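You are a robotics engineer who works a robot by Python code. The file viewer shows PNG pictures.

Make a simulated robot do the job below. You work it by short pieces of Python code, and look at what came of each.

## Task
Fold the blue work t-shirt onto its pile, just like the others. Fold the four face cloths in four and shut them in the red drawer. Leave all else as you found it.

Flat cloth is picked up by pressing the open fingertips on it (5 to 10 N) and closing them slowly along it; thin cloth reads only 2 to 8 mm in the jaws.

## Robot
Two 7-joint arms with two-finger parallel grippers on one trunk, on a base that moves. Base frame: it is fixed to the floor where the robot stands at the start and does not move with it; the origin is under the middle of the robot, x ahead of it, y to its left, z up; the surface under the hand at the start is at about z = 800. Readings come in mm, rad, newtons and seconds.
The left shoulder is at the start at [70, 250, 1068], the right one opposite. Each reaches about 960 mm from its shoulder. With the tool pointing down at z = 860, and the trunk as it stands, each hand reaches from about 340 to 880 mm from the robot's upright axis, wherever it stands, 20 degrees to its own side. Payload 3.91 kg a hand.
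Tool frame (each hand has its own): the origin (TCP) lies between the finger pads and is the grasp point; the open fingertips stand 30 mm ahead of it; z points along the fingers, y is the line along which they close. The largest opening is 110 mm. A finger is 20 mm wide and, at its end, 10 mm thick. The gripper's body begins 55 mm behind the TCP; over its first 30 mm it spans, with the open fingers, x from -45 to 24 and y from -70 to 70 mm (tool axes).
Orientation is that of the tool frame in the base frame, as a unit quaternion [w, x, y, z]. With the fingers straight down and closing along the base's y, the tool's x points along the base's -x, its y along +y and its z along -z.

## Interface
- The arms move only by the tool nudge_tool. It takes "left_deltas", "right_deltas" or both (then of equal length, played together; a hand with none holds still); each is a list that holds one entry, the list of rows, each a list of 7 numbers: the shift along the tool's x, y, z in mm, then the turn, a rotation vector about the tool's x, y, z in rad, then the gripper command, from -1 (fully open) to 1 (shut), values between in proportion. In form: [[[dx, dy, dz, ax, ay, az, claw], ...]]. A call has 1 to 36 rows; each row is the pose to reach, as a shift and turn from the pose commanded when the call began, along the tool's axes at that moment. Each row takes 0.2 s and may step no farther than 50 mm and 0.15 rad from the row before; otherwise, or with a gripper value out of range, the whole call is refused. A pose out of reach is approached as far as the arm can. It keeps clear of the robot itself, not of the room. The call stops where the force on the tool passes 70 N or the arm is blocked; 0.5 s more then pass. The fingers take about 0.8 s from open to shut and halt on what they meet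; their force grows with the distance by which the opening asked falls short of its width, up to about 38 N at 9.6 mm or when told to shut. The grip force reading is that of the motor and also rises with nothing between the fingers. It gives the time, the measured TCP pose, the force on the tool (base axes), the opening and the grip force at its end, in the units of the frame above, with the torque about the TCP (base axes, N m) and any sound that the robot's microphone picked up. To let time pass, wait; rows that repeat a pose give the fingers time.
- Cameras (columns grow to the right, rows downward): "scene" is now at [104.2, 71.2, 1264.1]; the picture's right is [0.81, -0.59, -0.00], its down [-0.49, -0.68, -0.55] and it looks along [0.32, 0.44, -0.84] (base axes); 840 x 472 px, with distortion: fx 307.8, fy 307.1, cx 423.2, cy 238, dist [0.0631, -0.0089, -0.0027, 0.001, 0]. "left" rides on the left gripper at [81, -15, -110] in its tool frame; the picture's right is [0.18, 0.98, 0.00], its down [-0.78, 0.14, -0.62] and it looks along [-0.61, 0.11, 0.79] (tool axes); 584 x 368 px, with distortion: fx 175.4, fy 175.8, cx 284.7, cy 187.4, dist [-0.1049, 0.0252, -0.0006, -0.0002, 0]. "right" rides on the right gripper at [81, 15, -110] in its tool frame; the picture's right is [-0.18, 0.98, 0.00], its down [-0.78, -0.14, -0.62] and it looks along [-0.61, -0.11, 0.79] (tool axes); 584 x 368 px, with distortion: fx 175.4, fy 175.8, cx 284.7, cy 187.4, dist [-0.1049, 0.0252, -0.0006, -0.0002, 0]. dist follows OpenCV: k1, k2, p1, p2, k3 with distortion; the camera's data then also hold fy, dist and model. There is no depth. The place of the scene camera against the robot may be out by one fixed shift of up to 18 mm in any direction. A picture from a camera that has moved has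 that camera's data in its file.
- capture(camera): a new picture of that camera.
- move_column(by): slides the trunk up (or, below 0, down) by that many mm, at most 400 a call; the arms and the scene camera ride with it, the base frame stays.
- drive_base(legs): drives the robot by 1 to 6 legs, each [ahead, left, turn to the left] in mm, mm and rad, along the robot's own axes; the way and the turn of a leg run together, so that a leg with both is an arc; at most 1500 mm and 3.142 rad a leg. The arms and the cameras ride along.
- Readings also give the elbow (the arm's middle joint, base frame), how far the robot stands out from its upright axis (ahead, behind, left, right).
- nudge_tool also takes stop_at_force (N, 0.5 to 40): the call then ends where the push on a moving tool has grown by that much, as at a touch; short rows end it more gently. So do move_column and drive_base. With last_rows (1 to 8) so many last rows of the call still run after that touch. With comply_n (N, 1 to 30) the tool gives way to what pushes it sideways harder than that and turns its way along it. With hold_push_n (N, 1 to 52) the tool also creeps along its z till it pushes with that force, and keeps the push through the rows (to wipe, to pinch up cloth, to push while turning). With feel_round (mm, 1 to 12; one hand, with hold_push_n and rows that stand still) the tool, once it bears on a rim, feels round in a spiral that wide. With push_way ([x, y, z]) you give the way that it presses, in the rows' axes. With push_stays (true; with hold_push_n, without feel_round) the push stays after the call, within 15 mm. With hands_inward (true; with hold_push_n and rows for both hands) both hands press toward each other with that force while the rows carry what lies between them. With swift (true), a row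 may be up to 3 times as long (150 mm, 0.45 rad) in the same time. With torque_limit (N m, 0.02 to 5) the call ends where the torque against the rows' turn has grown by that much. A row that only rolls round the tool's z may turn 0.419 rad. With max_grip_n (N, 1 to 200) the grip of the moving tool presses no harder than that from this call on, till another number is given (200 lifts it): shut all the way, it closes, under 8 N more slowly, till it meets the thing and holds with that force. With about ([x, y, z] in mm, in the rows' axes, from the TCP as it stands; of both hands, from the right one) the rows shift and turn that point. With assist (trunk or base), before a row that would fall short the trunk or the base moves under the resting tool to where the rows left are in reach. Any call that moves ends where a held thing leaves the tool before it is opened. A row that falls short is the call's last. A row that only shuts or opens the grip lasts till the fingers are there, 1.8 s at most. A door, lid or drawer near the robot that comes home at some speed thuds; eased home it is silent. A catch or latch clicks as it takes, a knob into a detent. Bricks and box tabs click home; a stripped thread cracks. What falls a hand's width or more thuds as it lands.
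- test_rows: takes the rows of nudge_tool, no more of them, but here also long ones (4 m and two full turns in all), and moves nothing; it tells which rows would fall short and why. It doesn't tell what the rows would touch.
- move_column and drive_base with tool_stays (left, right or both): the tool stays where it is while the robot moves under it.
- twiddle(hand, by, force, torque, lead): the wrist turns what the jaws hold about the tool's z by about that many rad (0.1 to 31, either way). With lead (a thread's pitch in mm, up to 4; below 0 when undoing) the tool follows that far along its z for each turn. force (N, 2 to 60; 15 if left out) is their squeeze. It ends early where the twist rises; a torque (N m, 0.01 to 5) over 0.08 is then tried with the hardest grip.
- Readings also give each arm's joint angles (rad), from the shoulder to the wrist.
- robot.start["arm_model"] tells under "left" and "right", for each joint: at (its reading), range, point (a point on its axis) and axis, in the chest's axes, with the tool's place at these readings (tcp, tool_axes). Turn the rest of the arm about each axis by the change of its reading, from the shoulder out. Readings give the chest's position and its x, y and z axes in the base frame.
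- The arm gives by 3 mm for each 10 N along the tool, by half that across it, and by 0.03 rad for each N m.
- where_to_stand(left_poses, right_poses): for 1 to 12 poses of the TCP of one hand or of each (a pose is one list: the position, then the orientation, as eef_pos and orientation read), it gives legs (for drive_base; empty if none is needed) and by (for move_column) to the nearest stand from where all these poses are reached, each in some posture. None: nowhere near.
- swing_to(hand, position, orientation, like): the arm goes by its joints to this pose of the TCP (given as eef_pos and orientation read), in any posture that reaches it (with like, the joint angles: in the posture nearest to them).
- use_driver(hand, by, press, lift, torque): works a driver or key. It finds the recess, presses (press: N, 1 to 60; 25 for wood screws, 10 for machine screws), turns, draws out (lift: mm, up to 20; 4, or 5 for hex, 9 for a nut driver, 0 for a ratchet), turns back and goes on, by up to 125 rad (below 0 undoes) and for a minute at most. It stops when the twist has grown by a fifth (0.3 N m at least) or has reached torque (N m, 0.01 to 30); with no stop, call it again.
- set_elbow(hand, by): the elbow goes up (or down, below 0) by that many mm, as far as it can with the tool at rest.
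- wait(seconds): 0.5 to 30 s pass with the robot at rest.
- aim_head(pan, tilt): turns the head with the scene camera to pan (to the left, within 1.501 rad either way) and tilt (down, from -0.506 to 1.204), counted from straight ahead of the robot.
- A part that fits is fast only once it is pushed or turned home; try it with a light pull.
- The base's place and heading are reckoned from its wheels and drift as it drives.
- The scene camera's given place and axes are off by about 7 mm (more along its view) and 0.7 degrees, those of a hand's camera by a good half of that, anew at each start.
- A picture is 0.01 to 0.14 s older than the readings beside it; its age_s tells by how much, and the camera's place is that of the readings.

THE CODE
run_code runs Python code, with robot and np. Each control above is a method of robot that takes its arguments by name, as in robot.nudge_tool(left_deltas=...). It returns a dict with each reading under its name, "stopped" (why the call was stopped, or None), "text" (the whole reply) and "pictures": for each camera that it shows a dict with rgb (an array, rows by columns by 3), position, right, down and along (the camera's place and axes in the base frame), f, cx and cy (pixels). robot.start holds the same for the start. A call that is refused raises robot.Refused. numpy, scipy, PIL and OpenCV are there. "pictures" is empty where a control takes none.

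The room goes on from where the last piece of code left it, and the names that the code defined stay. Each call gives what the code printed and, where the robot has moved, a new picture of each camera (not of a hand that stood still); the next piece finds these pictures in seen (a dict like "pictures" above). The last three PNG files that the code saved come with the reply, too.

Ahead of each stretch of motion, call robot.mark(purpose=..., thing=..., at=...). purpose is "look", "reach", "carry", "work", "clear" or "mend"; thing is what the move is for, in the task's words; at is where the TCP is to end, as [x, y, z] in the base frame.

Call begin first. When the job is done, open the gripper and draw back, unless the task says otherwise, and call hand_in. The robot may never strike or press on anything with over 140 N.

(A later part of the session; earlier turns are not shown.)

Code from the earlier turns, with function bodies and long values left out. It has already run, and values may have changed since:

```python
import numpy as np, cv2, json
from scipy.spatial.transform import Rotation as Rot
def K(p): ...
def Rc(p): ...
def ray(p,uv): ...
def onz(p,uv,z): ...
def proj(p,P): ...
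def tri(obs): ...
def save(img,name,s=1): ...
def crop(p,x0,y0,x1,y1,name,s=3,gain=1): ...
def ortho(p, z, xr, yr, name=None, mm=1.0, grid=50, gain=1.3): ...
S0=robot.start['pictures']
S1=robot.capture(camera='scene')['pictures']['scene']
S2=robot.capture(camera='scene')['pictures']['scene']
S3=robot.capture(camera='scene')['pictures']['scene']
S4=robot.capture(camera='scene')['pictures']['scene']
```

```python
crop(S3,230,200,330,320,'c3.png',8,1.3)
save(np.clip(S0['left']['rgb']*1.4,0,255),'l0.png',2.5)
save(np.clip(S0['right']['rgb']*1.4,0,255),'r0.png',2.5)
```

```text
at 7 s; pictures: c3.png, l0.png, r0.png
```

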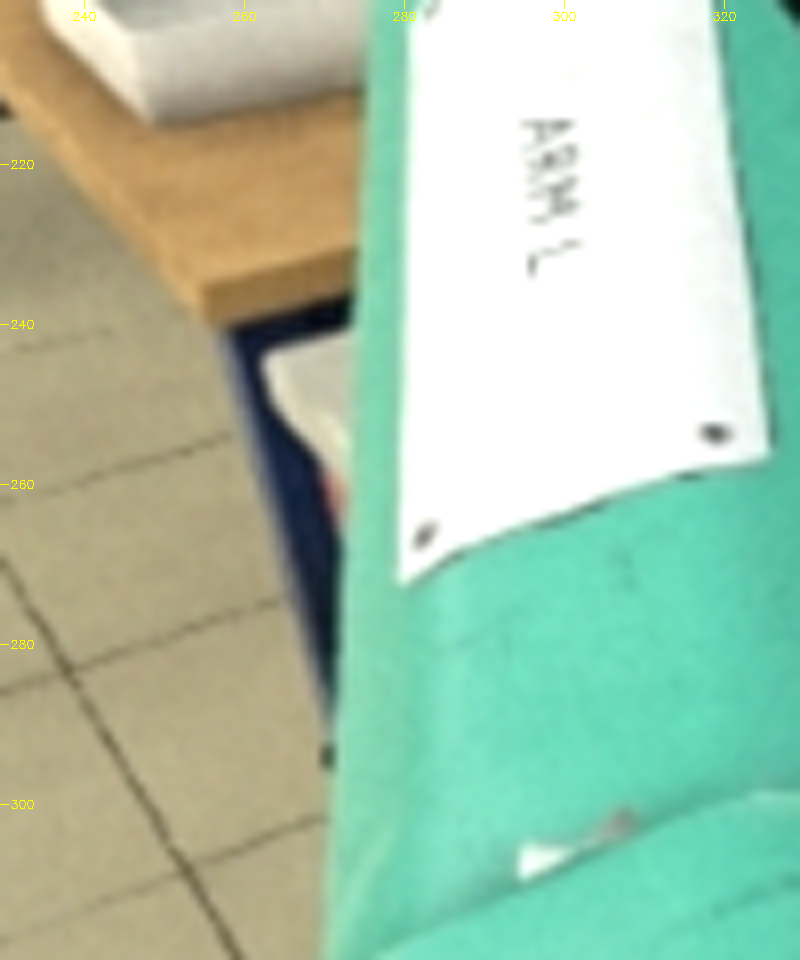

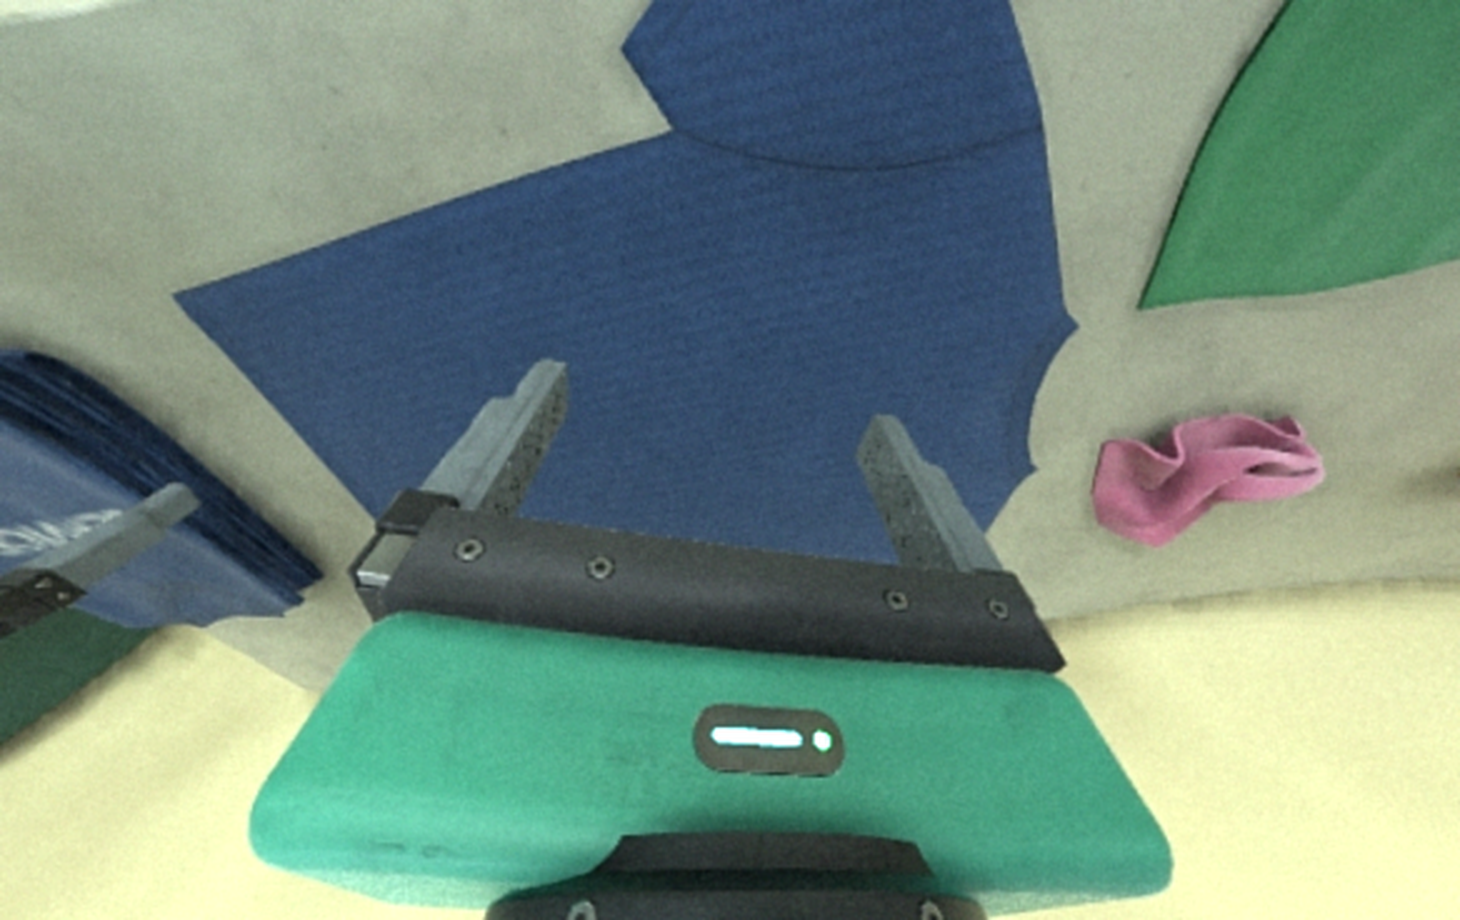

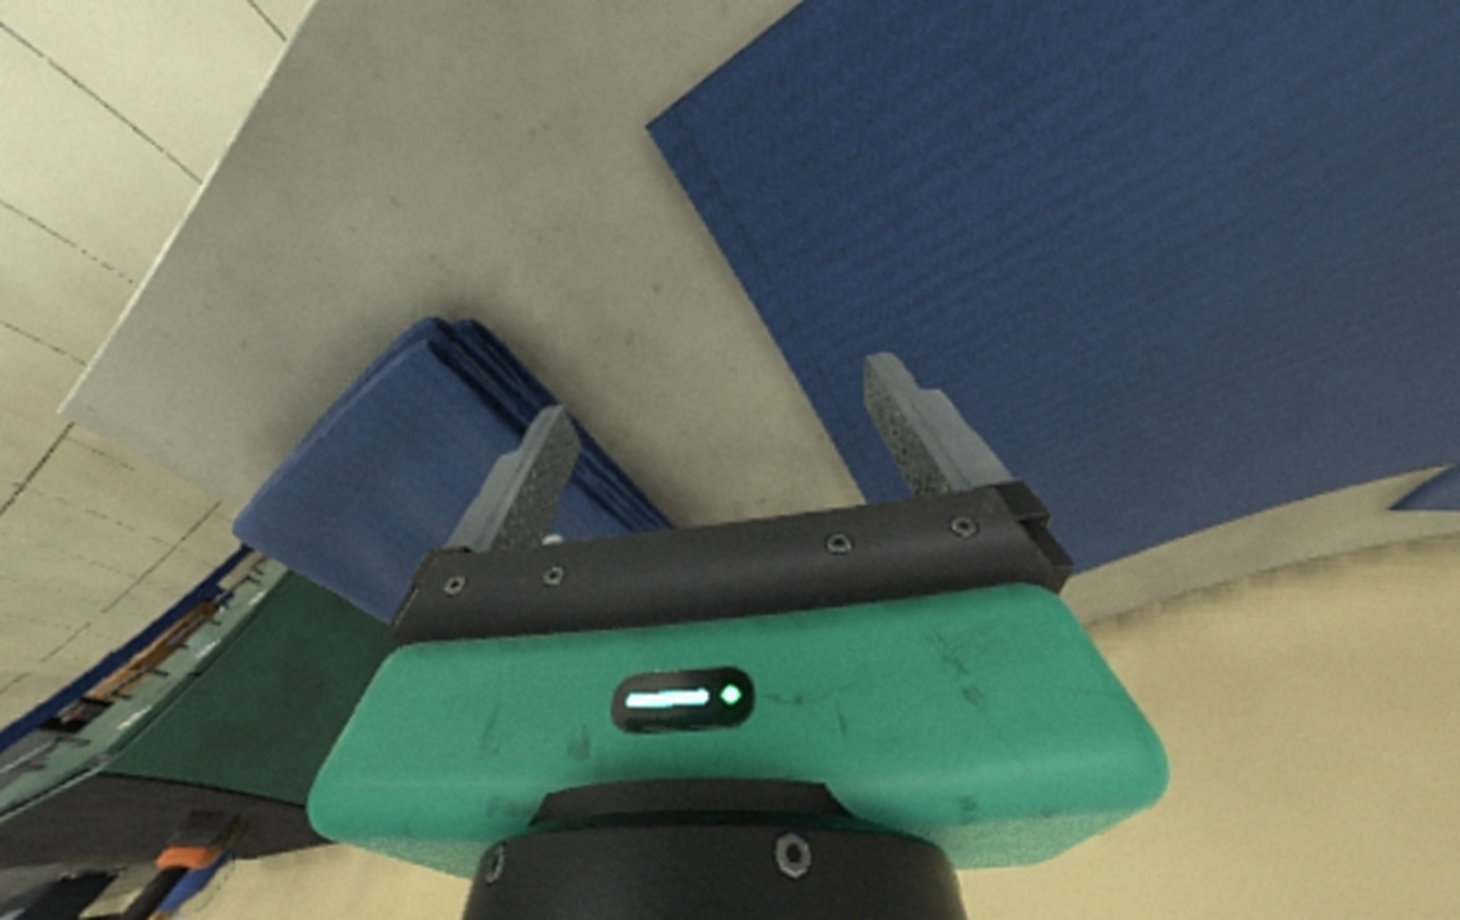

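```python
robot.mark(purpose='look',thing='the room between the base and the table',at=[573,66,963])
robot.aim_head(pan=0.1,tilt=1.2)
S5=robot.capture(camera='scene')['pictures']['scene']
save(np.clip(S5['rgb']*1.3,0,255),'s5.png',2)
crop(S2,570,180,840,380,'c2.png',5,1.7)
crop(S0['right'],80,110,280,260,'c3.png',6,1.7)
```

```text
at 10 s; pictures: scene, s5.png, c2.png, c3.png
```

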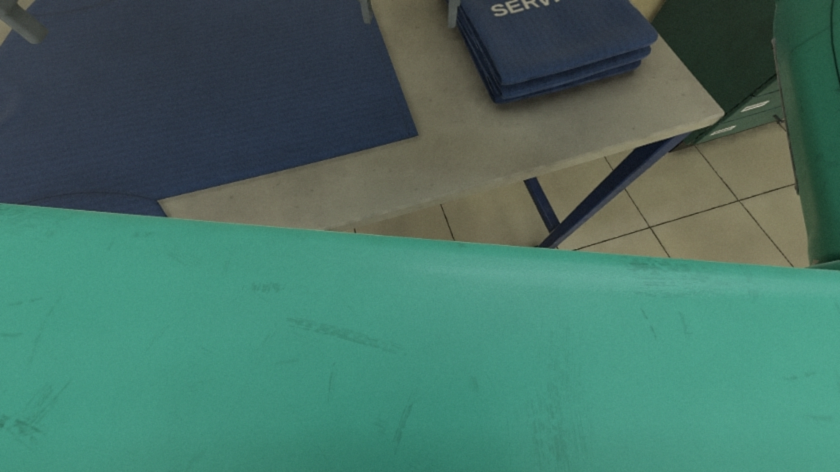

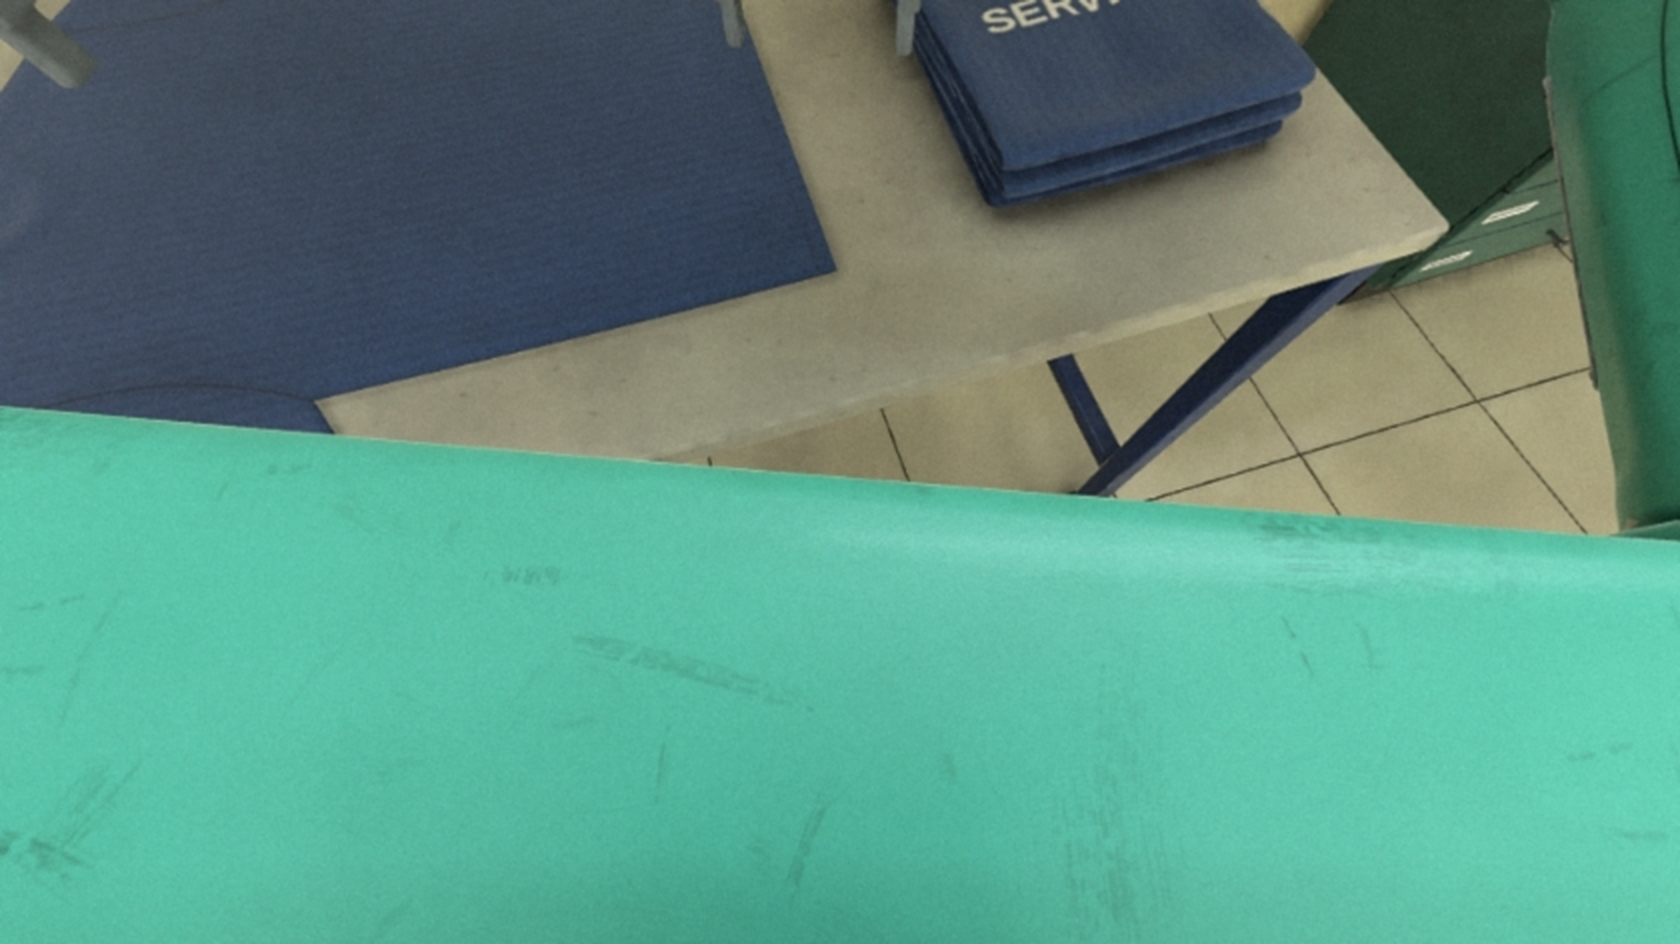

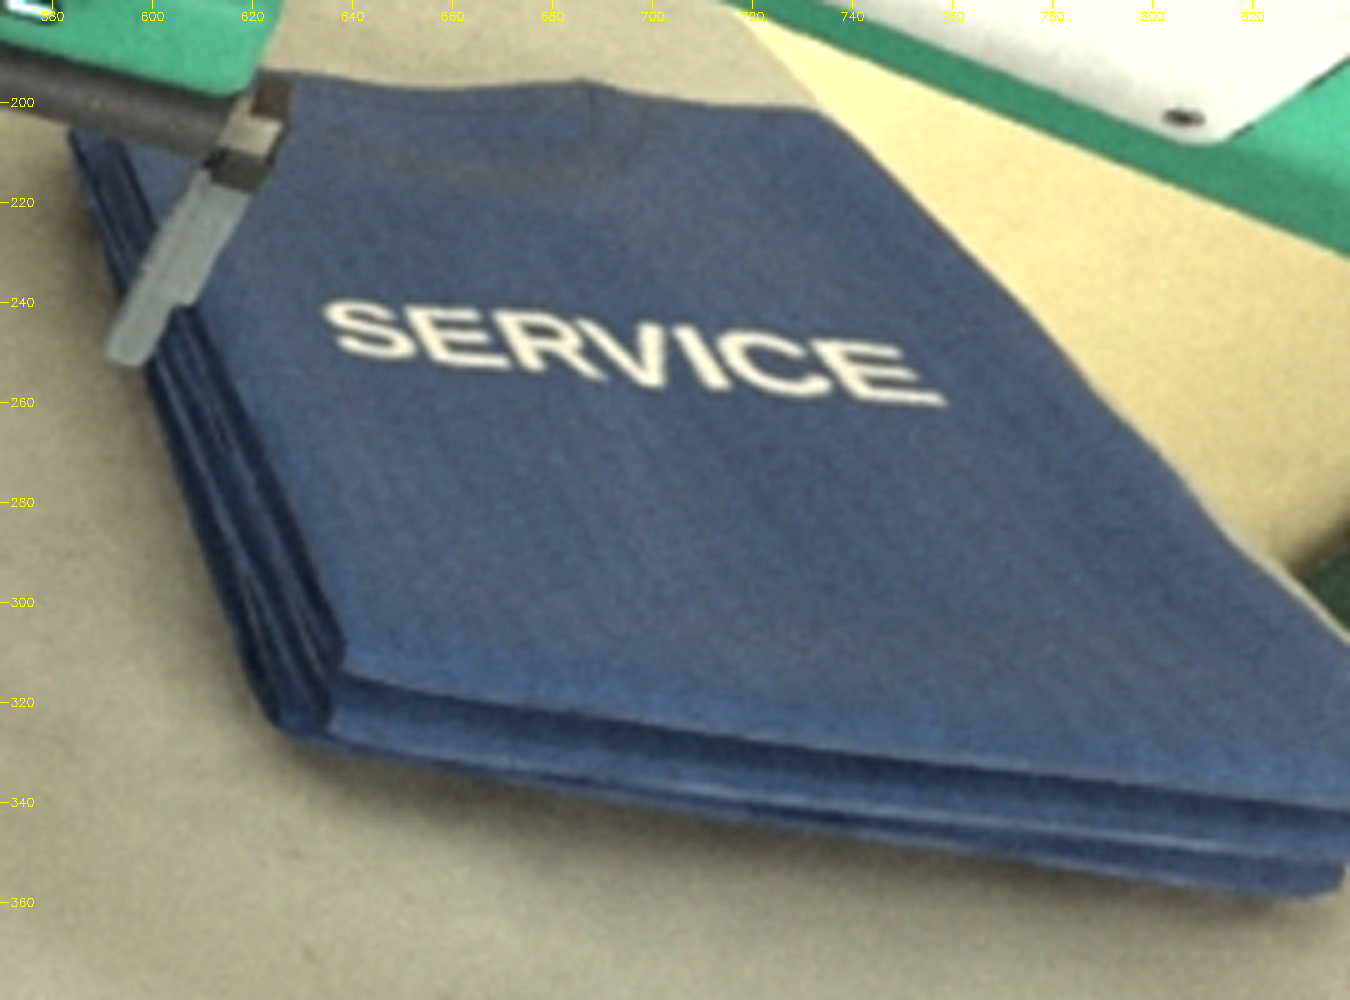

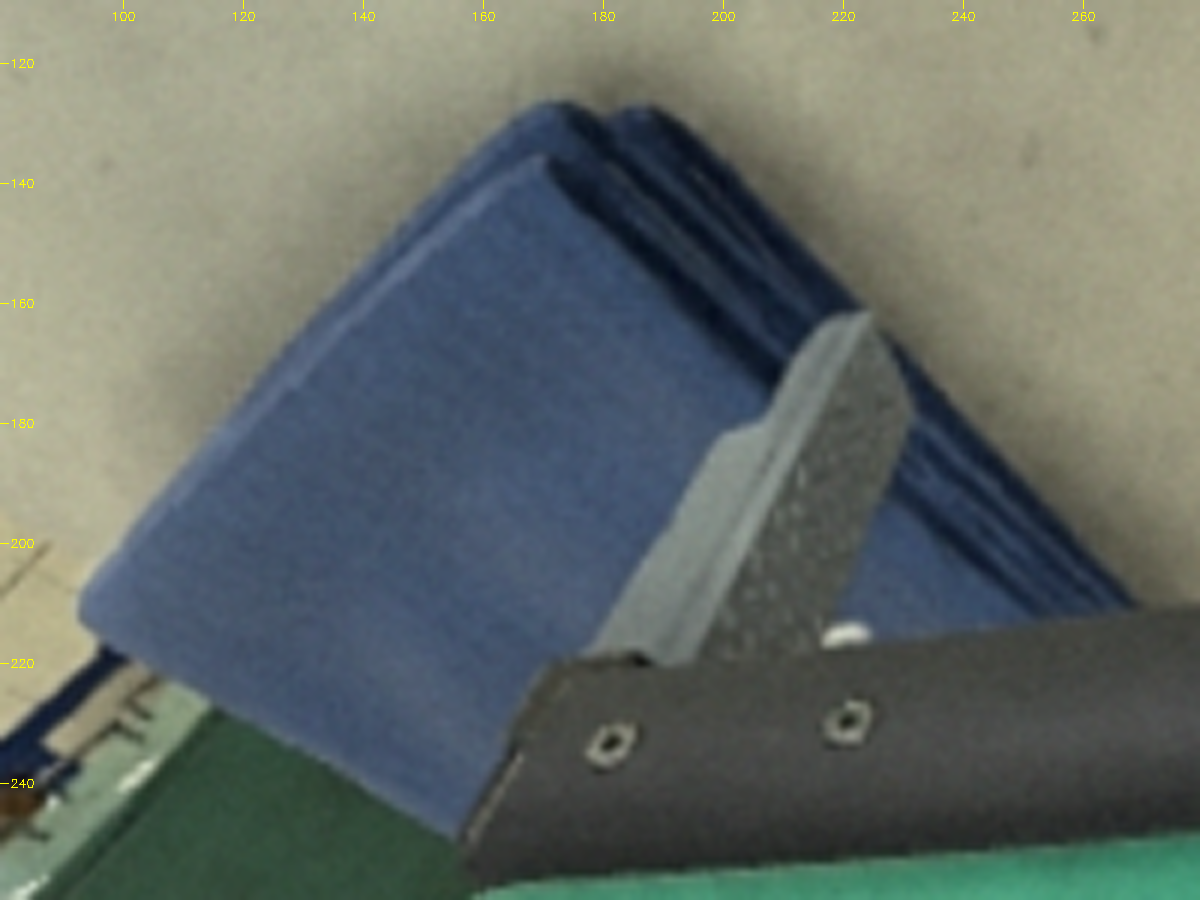

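```python
e=[onz(S1,(603,236),800),onz(S1,(300,411),800),onz(S5,(724,114),800),onz(S5,(350,223),800),onz(S2,(240,355),800),onz(S2,(800,444),800)]
print(np.round(e))
for a,b in((0,1),(2,3),(5,4)):
    d=e[b]-e[a];print(np.arctan2(-d[0],d[1]))
TH=0.385
RT=Rot.from_euler('z',TH).as_matrix()
def T(P): return np.array(P,float)@RT   # base->table axes
def B(P): return np.array(P,float)@RT.T
def pT(p):
    q=dict(p)
    for k in('position','right','down','along'): q[k]=T(p[k])
    return q
np.set_printoptions(precision=1,suppress=True)
print(T(e))
for nm,obs in [('NL',[(S1,(427.5,239)),(S0['right'],(170,135)),(S2,(638,313))]),('NR',[(S1,(533,191)),(S0['right'],(93,211))]),('NL5',[(S5,(502,85)),(S0['right'],(170,135))])]:
    X,res=tri(obs);print(nm,T(X),res)
ortho(pT(S1),850,(350,1150),(-750,-50),'o1.png',mm=.8,grid=50,gain=1.6)
ortho(pT(S2),800,(250,1200),(-250,1300),'o2.png',mm=1.1,grid=50,gain=1.5)
ortho(pT(S0['left']),800,(250,1200),(-250,1300),'o3.png',mm=1.1,grid=50,gain=1.5)
```

```text
[[ 560. -464.  800.]
 [ 305.  136.  800.]
 [ 570. -470.  800.]
 [ 305.  143.  800.]
 [ 191.  433.  800.]
 [ 502. -288.  800.]]
0.40152437299592775
0.40862387748722356
0.407376026576071
[[ 344.8 -639.9  800. ]
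 [ 334.    11.9  800. ]
 [ 351.7 -649.2  800. ]
 [ 335.9   18.   800. ]
 [ 339.7  329.6  800. ]
 [ 357.3 -455.9  800. ]]
NL [ 474.2 -277.6  868.2] [1.3, 2.1, 2.9]
NR [ 478.1 -545.8  865.3] [4.1, 4.1]
NL5 [ 473.7 -276.6  864.3] [1.2, 1.2]
at 10 s; pictures: o1.png, o2.png, o3.png
```

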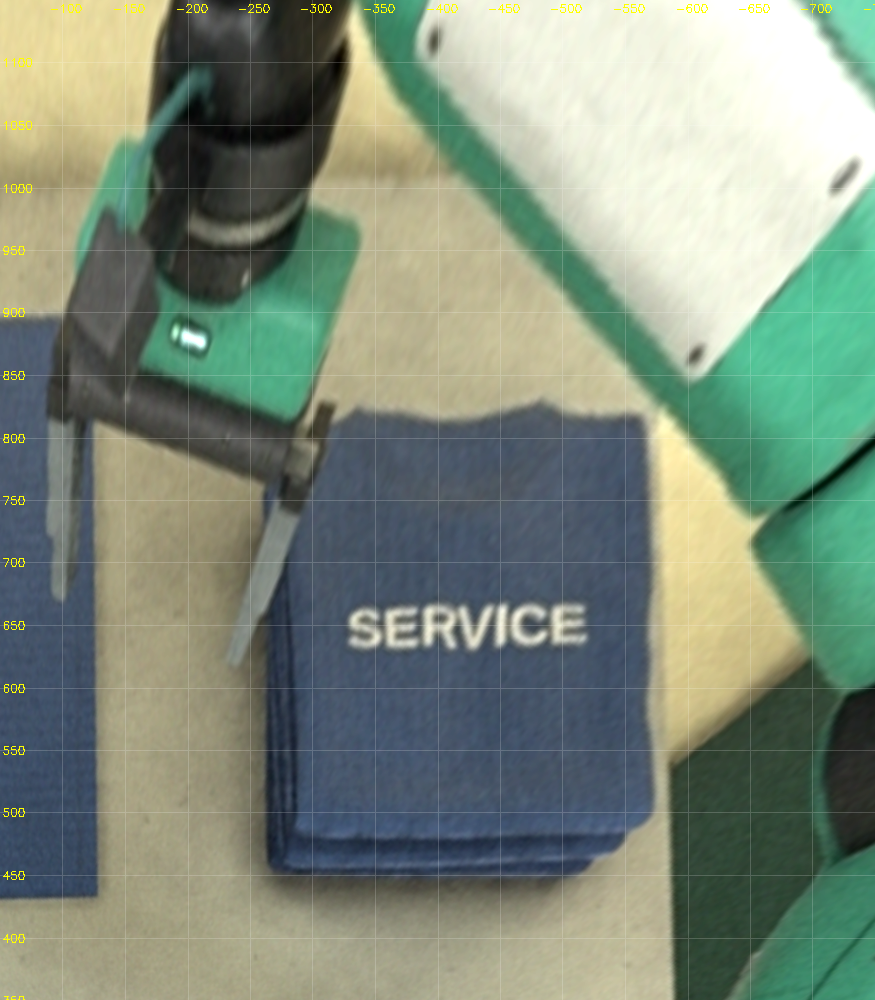

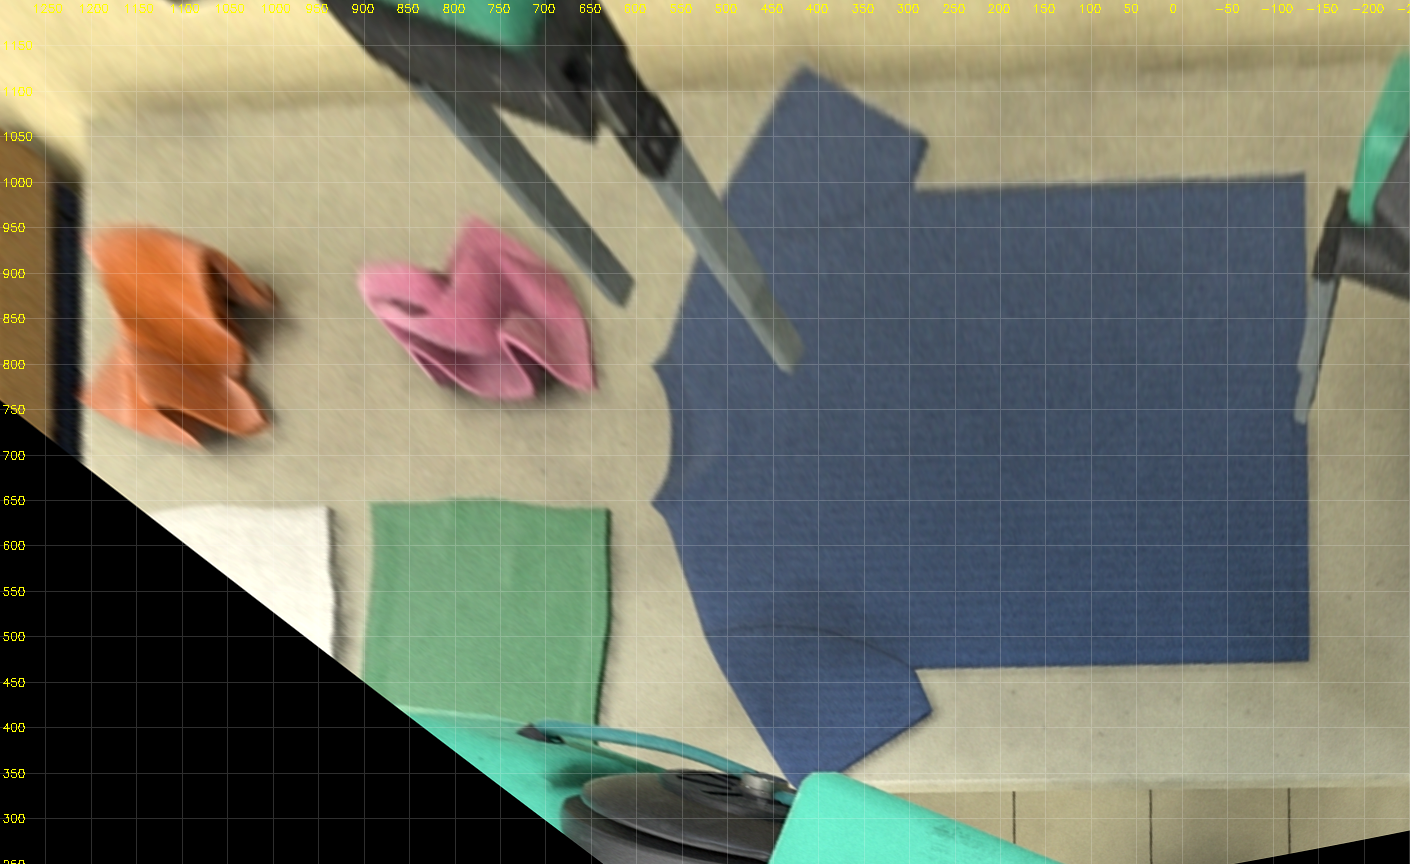

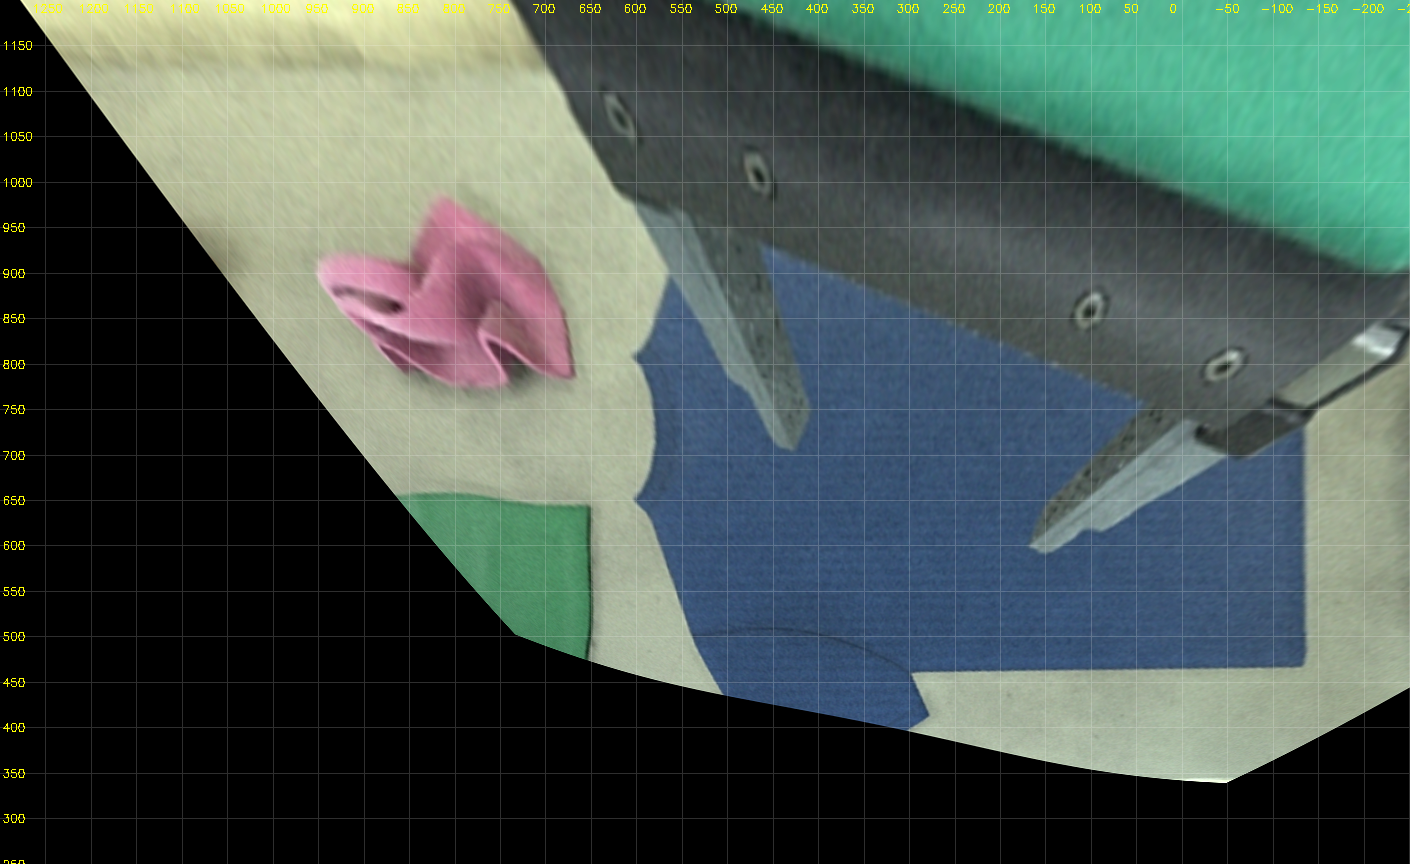

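```python
TH=0.398
RT=Rot.from_euler('z',TH).as_matrix()
R0=np.diag([-1.,1,-1])
ST={}
def upd(r):
    for k,v in r.items():
        if k not in('pictures',): ST[k]=v
    return r
upd(robot.start)
def q2R(q): return Rot.from_quat([q[1],q[2],q[3],q[0]]).as_matrix()
def R2q(R):
    q=Rot.from_matrix(R).as_quat();return [q[3],q[0],q[1],q[2]]
def pose(h): # table axes
    return T(ST[h+'_eef_pos']), RT.T@q2R(ST[h+'_orientation'])
def ori(yaw=0,tilt=0,tdir=0):
    # yaw (deg) about up; the fingers lean by tilt (deg) toward the direction tdir (deg, 0=+u, 90=+v)
    a=np.radians(tdir);ax=np.array([np.sin(a),-np.cos(a),0])
    return Rot.from_rotvec(ax*np.radians(tilt)).as_matrix()@Rot.from_euler('z',np.radians(yaw)).as_matrix()@R0
def claw(op): return float(np.clip(1-2*op/110.,-1,1))
def row(p0,R0_,p,R,op):
    return list(map(float,R0_.T@(np.array(p,float)-p0)))+list(map(float,Rot.from_matrix(R0_.T@R).as_rotvec()))+[claw(op)]
p0,Rr=pose('right')
for z in (1050,800,700,):
    rows=[row(p0,Rr,T([x,-30,z]),Rr,110) for x in (450,400,350,300,260,220,180,140)]
    print(z,robot.test_rows(right_deltas=[rows])['text'])
print(open('now.json').read()[:600])
```

```text
1050 right hand would fall short: row 6, 7, 8 (row 6: the arm would meet the robot's body; short by 36.0 mm and 0.0 rad; the last pose is in reach with the trunk moved by -300.0 mm; with assist the robot looks for a place from which the rows are in reach)
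800 right hand would fall short: row 6, 7, 8 (row 6: the arm would meet the robot's body; short by 40.0 mm and 0.0 rad; the last pose is in reach with the trunk moved by 200.0 mm; with assist the robot looks for a place from which the rows are in reach)
700 right hand would fall short: row 7, 8 (row 7: the arm would meet the robot's body; short by 13.0 mm and 0.0 rad; the last pose is in reach with the trunk moved by 100.0 mm; with assist the robot looks for a place from which the rows are in reach)
{"scene": "pics/015_scene", "right": "pics/015_right", "left": "pics/015_left"}
at 10 s; pictures: scene
```

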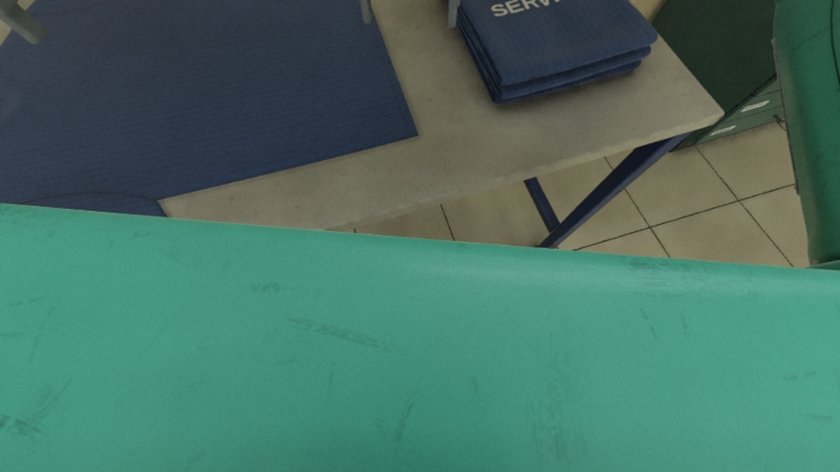

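```python
p0,Rr=pose('right')
Rb=ori(-np.degrees(TH))
for z in (640,560,480):
    rows=[row(p0,Rr,T([x,-60,z]),Rb,110) for x in (400,350,300,260,220,180,140,100,60)]
    print(z,robot.test_rows(right_deltas=[rows])['text'])
# reach ahead at table height for some leans
for tilt in (0,15,30):
    R=ori(-np.degrees(TH),tilt,-np.degrees(TH))
    xs=list(range(760,1041,20))
    rows=[row(p0,Rr,T([x,-280,830]),R,110) for x in xs]
    print(tilt,xs,robot.test_rows(right_deltas=[rows])['text'])
```

```text
640 right hand would fall short: row 7, 8, 9 (row 7: the arm would meet the robot's body; short by 29.0 mm and 0.0 rad; the last pose is in reach with the trunk moved by 50.0 mm; with assist the robot looks for a place from which the rows are in reach)
560 every row is in reach
480 every row is in reach
0 [760, 780, 800, 820, 840, 860, 880, 900, 920, 940, 960, 980, 1000, 1020, 1040] right hand would fall short: row 6, 7, 8, 9, 10, 11, 12, 13, 14, 15 (row 6: the arm is stretched; short by 20.0 mm and 0.0 rad; no clear posture reaches the last pose from here; it does with the base 300.0 mm ahead and 0.0 to the left; with assist the robot looks for a place from which the rows are in reach)
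15 [760, 780, 800, 820, 840, 860, 880, 900, 920, 940, 960, 980, 1000, 1020, 1040] right hand would fall short: row 8, 9, 10, 11, 12, 13, 14, 15 (row 8: joint 4 at its end (1 is at the shoulder); short by 12.0 mm and 0.0 rad; no clear posture reaches the last pose from here; it does with the base 300.0 mm ahead and 0.0 to the left; with assist the robot looks for a place from which the rows are in reach)
30 [760, 780, 800, 820, 840, 860, 880, 900, 920, 940, 960, 980, 1000, 1020, 1040] right hand would fall short: row 10, 11, 12, 13, 14, 15 (row 10: joint 4 at its end (1 is at the shoulder); short by 7.0 mm and 0.0 rad; no clear posture reaches the last pose from here; it does with the base 200.0 mm ahead and 0.0 to the left; with assist the robot looks for a place from which the rows are in reach)
at 10 s; pictures: scene
```

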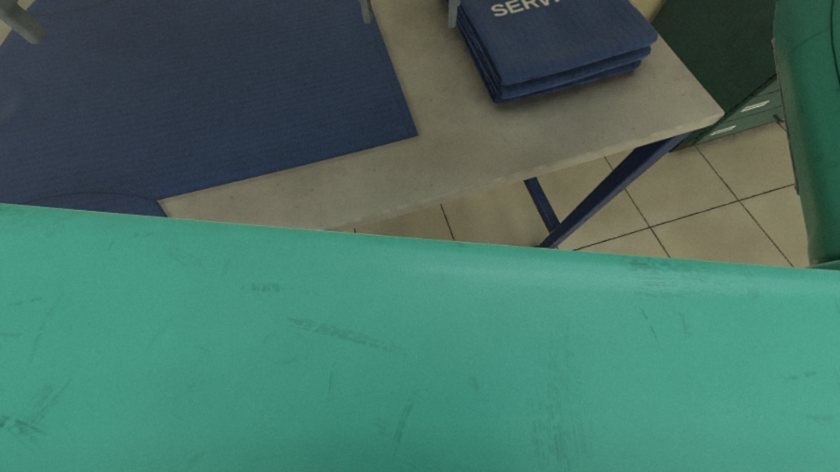

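```python
import time
crop(S2,160,120,400,360,'c1.png',5,1.6)
crop(S0['left'],220,0,480,220,'c2.png',5,1.5)
crop(S0['scene'],280,10,540,190,'c3.png',5,1.6)
```

```text
at 10 s; pictures: c1.png, c2.png, c3.png
```

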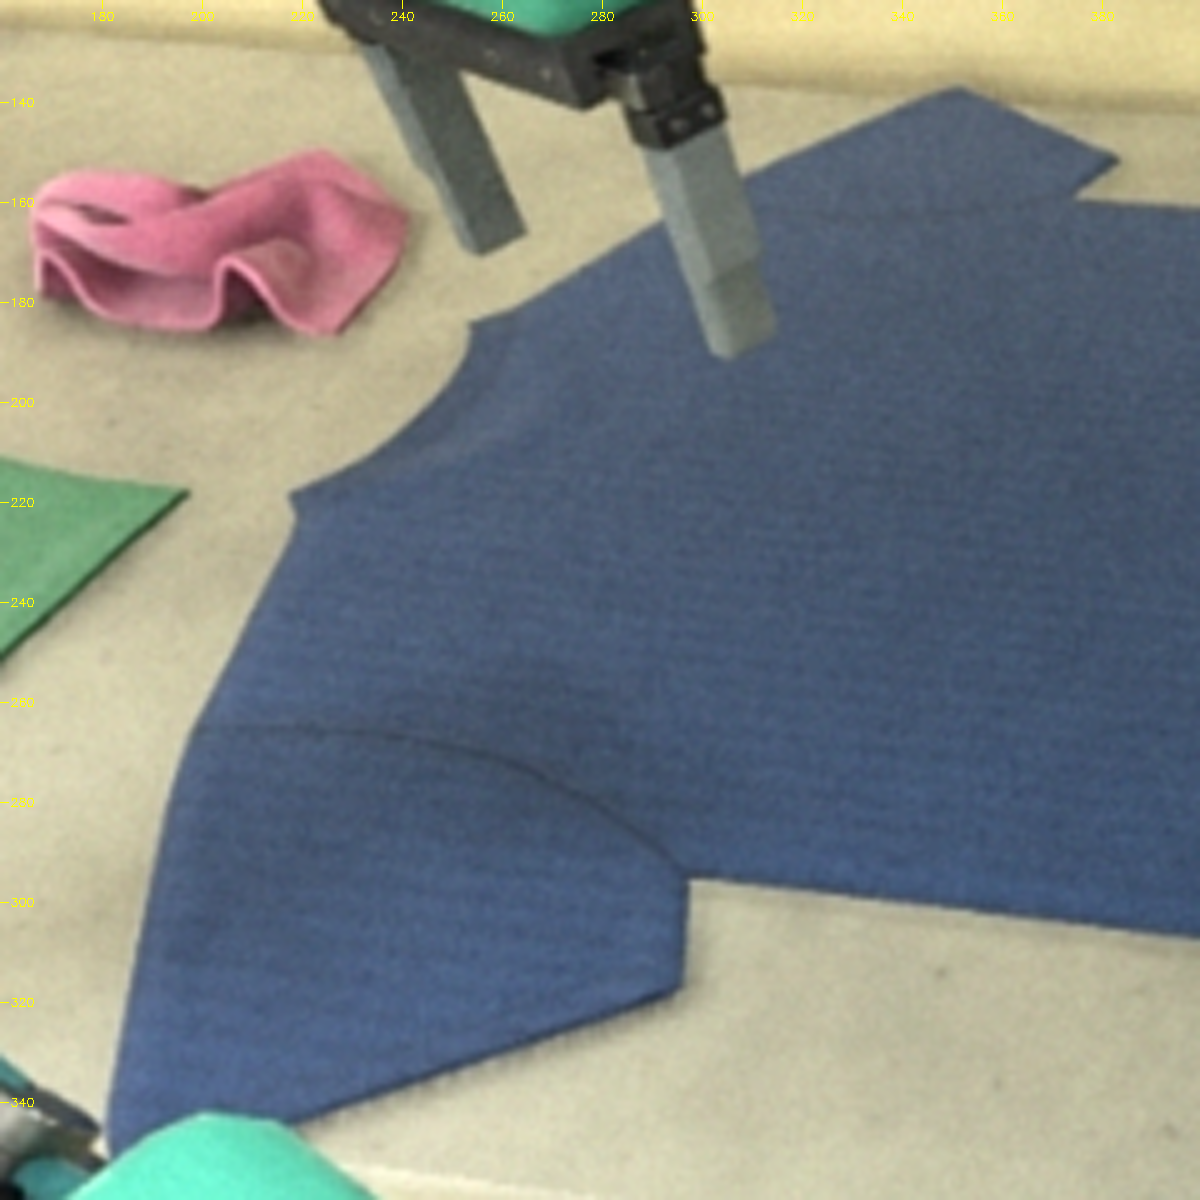

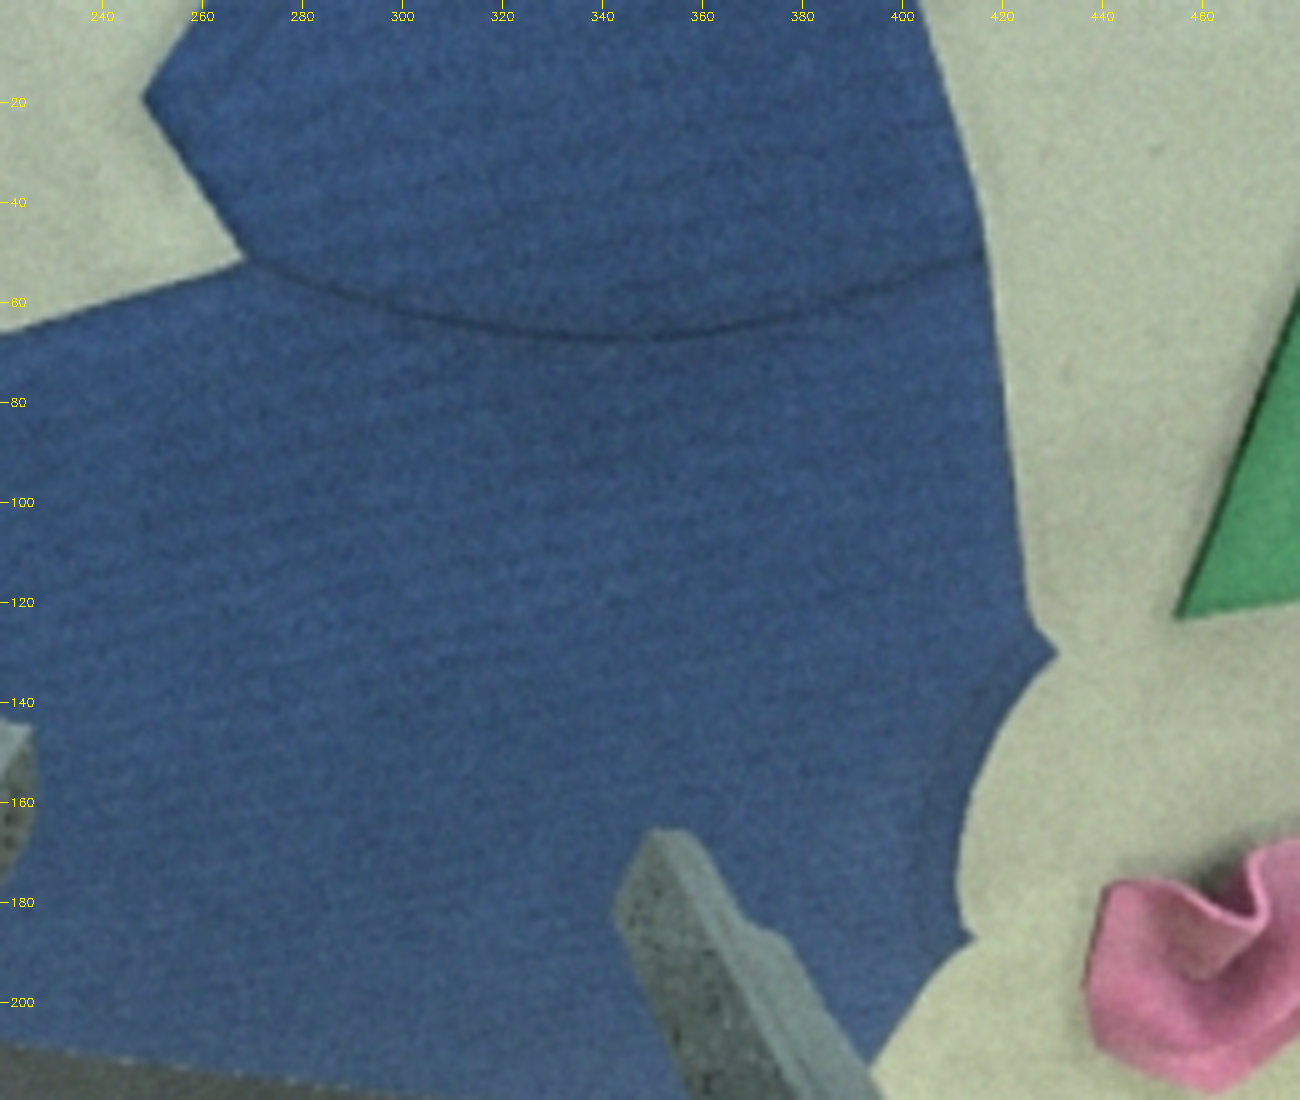

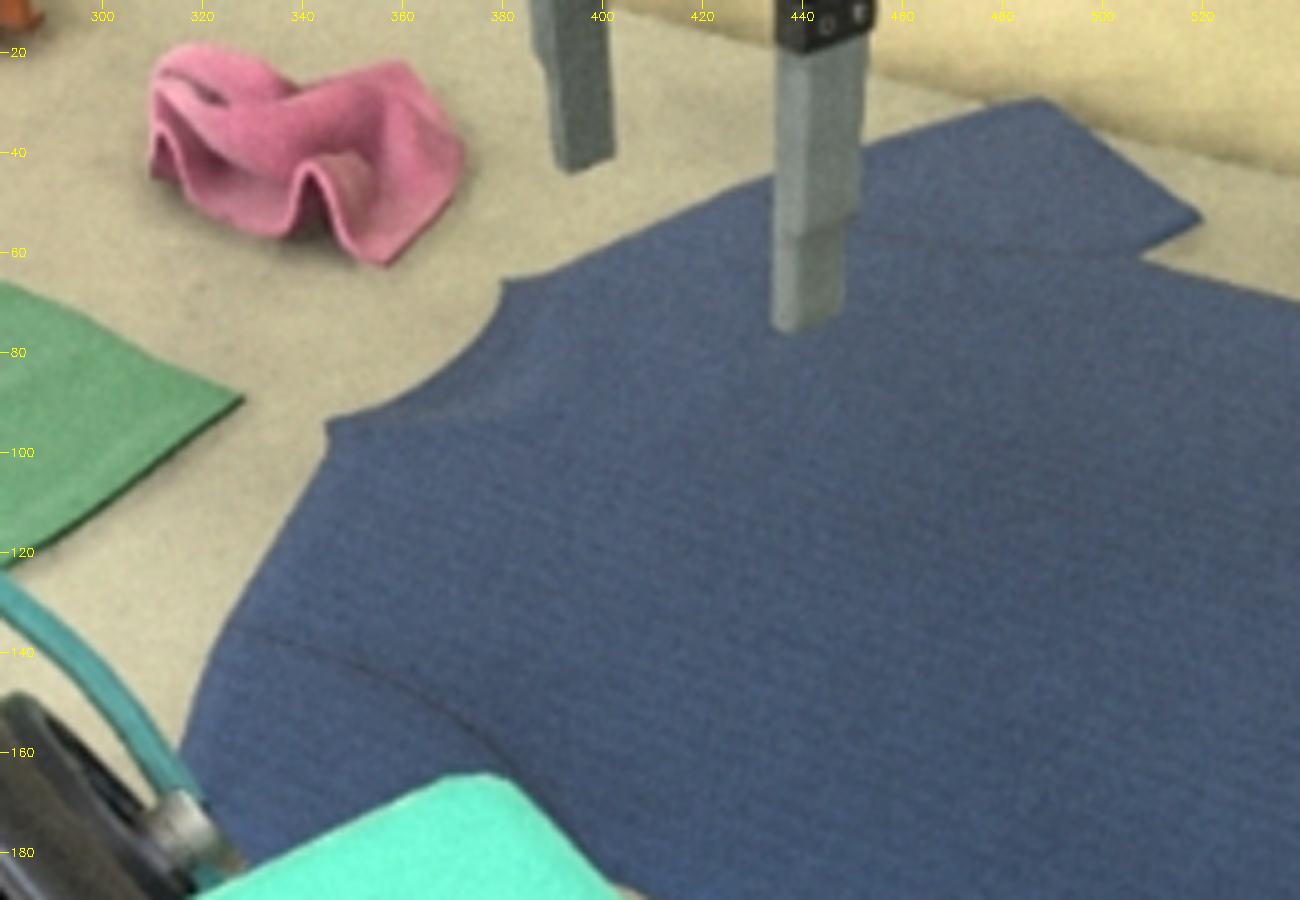

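```python
from scipy.optimize import least_squares
L0,Rg0,H0=S0['left'],S0['right'],S0['scene']
def nm(p): return 'scene' if p['f']>250 else p['_h']
L0['_h']='left';Rg0['_h']='right'
CAL={'scene':np.zeros(6),'left':np.zeros(6),'right':np.zeros(6),'shift':np.zeros(3)}
def fix(p,cal=None):
    cal=cal or CAL
    c=cal[nm(p)];R=Rc(p);q=dict(p)
    q['position']=p['position']+R@c[:3]+(cal['shift'] if nm(p)=='scene' else 0)
    R2=R@Rot.from_rotvec(c[3:]).as_matrix()
    q['right'],q['down'],q['along']=R2.T
    return q
PTS={'hemN':[(S2,(530.5,323.5)),(S1,(361,294.5)),(H0,(631,285.5)),(L0,(69,118)),(Rg0,(258.5,51)),(S5,(418,135))],
'hemF':[(S2,(514.5,168.5)),(H0,(684,105))],
'pitN':[(S2,(297,295)),(L0,(269,51.5)),(S1,(39.5,452)),(S5,(157.5,200.5)),(S3,(487.5,396.5))],
'slvN':[(S2,(296,317)),(L0,(248,18.5)),(S3,(480,418.5))],
'neckN':[(S2,(217.3,218.5)),(L0,(431,130)),(H0,(344.5,94.5)),(S3,(447.5,287.5))],
'neckF':[(S2,(253.3,184.3)),(L0,(414.5,187.3)),(H0,(380,65.7)),(S3,(482.5,269))],
'green':[(S2,(197.3,218)),(L0,(454.7,123)),(H0,(328.5,89)),(S3,(434.5,281.5))],
'pitF':[(S2,(374.5,159.3)),(H0,(507.5,61)),(Rg0,(580,186)),(S1,(91.5,211.5))],
'slvF':[(S2,(383.5,151.3)),(H0,(520.3,53)),(Rg0,(555.5,204)),(S1,(102.5,197.5))],
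'tipF':[(S2,(351,136.5)),(H0,(487.5,29))]}
def toolpt(st,h,v): return np.array(st[h+'_eef_pos'])+q2R(st[h+'_orientation'])@np.array(v,float)
s=robot.start
KN=[(H0,(441,74.5),toolpt(s,'left',(0,-60,30))),(H0,(396,42.5),toolpt(s,'left',(0,60,30))),
(S2,(308,188.5),toolpt(s,'left',(0,-60,30))),(S2,(259,168),toolpt(s,'left',(0,60,30))),
(S2,(518,226),toolpt(s,'right',(0,60,30))),(S2,(596.5,250.5),toolpt(s,'right',(0,-60,30))),
(S1,(301.5,215.5),toolpt(s,'right',(0,60,30))),(S1,(374.5,207.5),toolpt(s,'right',(0,-60,30))),
(L0,(350,165.5),toolpt(s,'left',(10,55,30))),(L0,(226,145),toolpt(s,'left',(10,-55,30))),
(Rg0,(346,142),toolpt(s,'right',(10,55,30))),(Rg0,(224,162),toolpt(s,'right',(10,-55,30)))]
names=list(PTS)
def unpack(x): return {'scene':x[:6],'left':x[6:12],'right':x[12:18],'shift':x[18:21]},x[21],x[22:].reshape(-1,2)
def res(x):
    cal,z,P=unpack(x);r=[]
    for n,xy in zip(names,P):
        for p,uv in PTS[n]: r+=list((proj(fix(p,cal),[*xy,z])-uv)/0.8)
    for p,uv,X in KN: r+=list((proj(fix(p,cal),X)-uv)/2.0)
    r+=list(x[:3]/5)+list(x[3:6]/.01)
    for o in(6,12): r+=list(x[o:o+3]/4)+list(x[o+3:o+6]/.008)
    r+=list(x[18:21]/7)+[(z-803)/8]
    return np.array(r)
x0=np.r_[np.zeros(21),802,np.array([onz(*PTS[n][0],802)[:2] for n in names]).ravel()]
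sol=least_squares(res,x0,x_scale=np.r_[[5,5,5,.01,.01,.01]*3,[5]*(len(x0)-18)],loss='soft_l1')
cal,zt,P=unpack(sol.x);np.set_printoptions(precision=3,suppress=True)
print(cal,zt);np.set_printoptions(precision=1,suppress=True);print(res(sol.x))
CAL=cal
for n,xy in zip(names,P):print(n,T([*xy,zt]))
```

```text
{'scene': array([ 2.867, -3.514, -0.865,  0.003, -0.012,  0.011]), 'left': array([-1.651, -1.674,  0.256, -0.001, -0.01 , -0.004]), 'right': array([ 1.155,  0.504,  2.047, -0.001,  0.002, -0.002]), 'shift': array([-4.386, -6.507, -2.94 ])} 804.8636860819695
[ 0.2  0.6  1.   0.1 -1.4 -0.4 -0.4  0.1  0.1  0.2 -0.1 -0.8 -0.1 -0.2
  0.   0.1  1.5  1.  -0.7 -0.5 -0.7 -0.4 -0.1 -0.3 -0.2 -0.8  0.3  0.8
  0.5  1.1 -1.1  0.8  0.3  0.6  0.1 -0.2  0.2 -0.5 -0.2 -0.4  0.1  0.1
 -0.2 -0.1  0.1 -0.1 -0.3 -0.4  0.1  0.7  0.4  0.2  0.2  0.6  0.2 -0.6
  0.6 -0.4  0.5 -0.   0.2 -0.  -0.1  0.5  0.3  0.   0.3  0.3 -0.2 -0.1
 -0.8 -0.1 -0.3  0.5  0.3 -0.3 -0.2  0.1  0.2 -0.1  0.1  0.4 -0.3  0.4
  0.6 -0.9 -0.9 -0.6  1.1 -0.8  0.1 -0.3 -0.6 -0.4  0.7 -0.3  0.   0.
 -0.2 -0.2  0.6 -0.7 -0.2  0.3 -1.2  1.1 -0.4 -0.4  0.1 -0.2 -1.2 -0.5
  0.3  0.1  0.5 -0.1  0.3 -0.3 -0.6 -0.9 -0.4  0.2]
hemN [ 463.5 -141.5  804.9]
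hemF [ 989.  -143.5  804.9]
pitN [461.9 288.  804.9]
slvN [416.5 269.7 804.9]
neckN [651.8 581.8 804.9]
neckF [805.3 580.2 804.9]
green [646.4 629.7 804.9]
pitF [993.4 283.2 804.9]
slvF [1045.7  268.1  804.9]
tipF [1131.8  408.1  804.9]
at 10 s; pictures: none, as the robot has not moved
```

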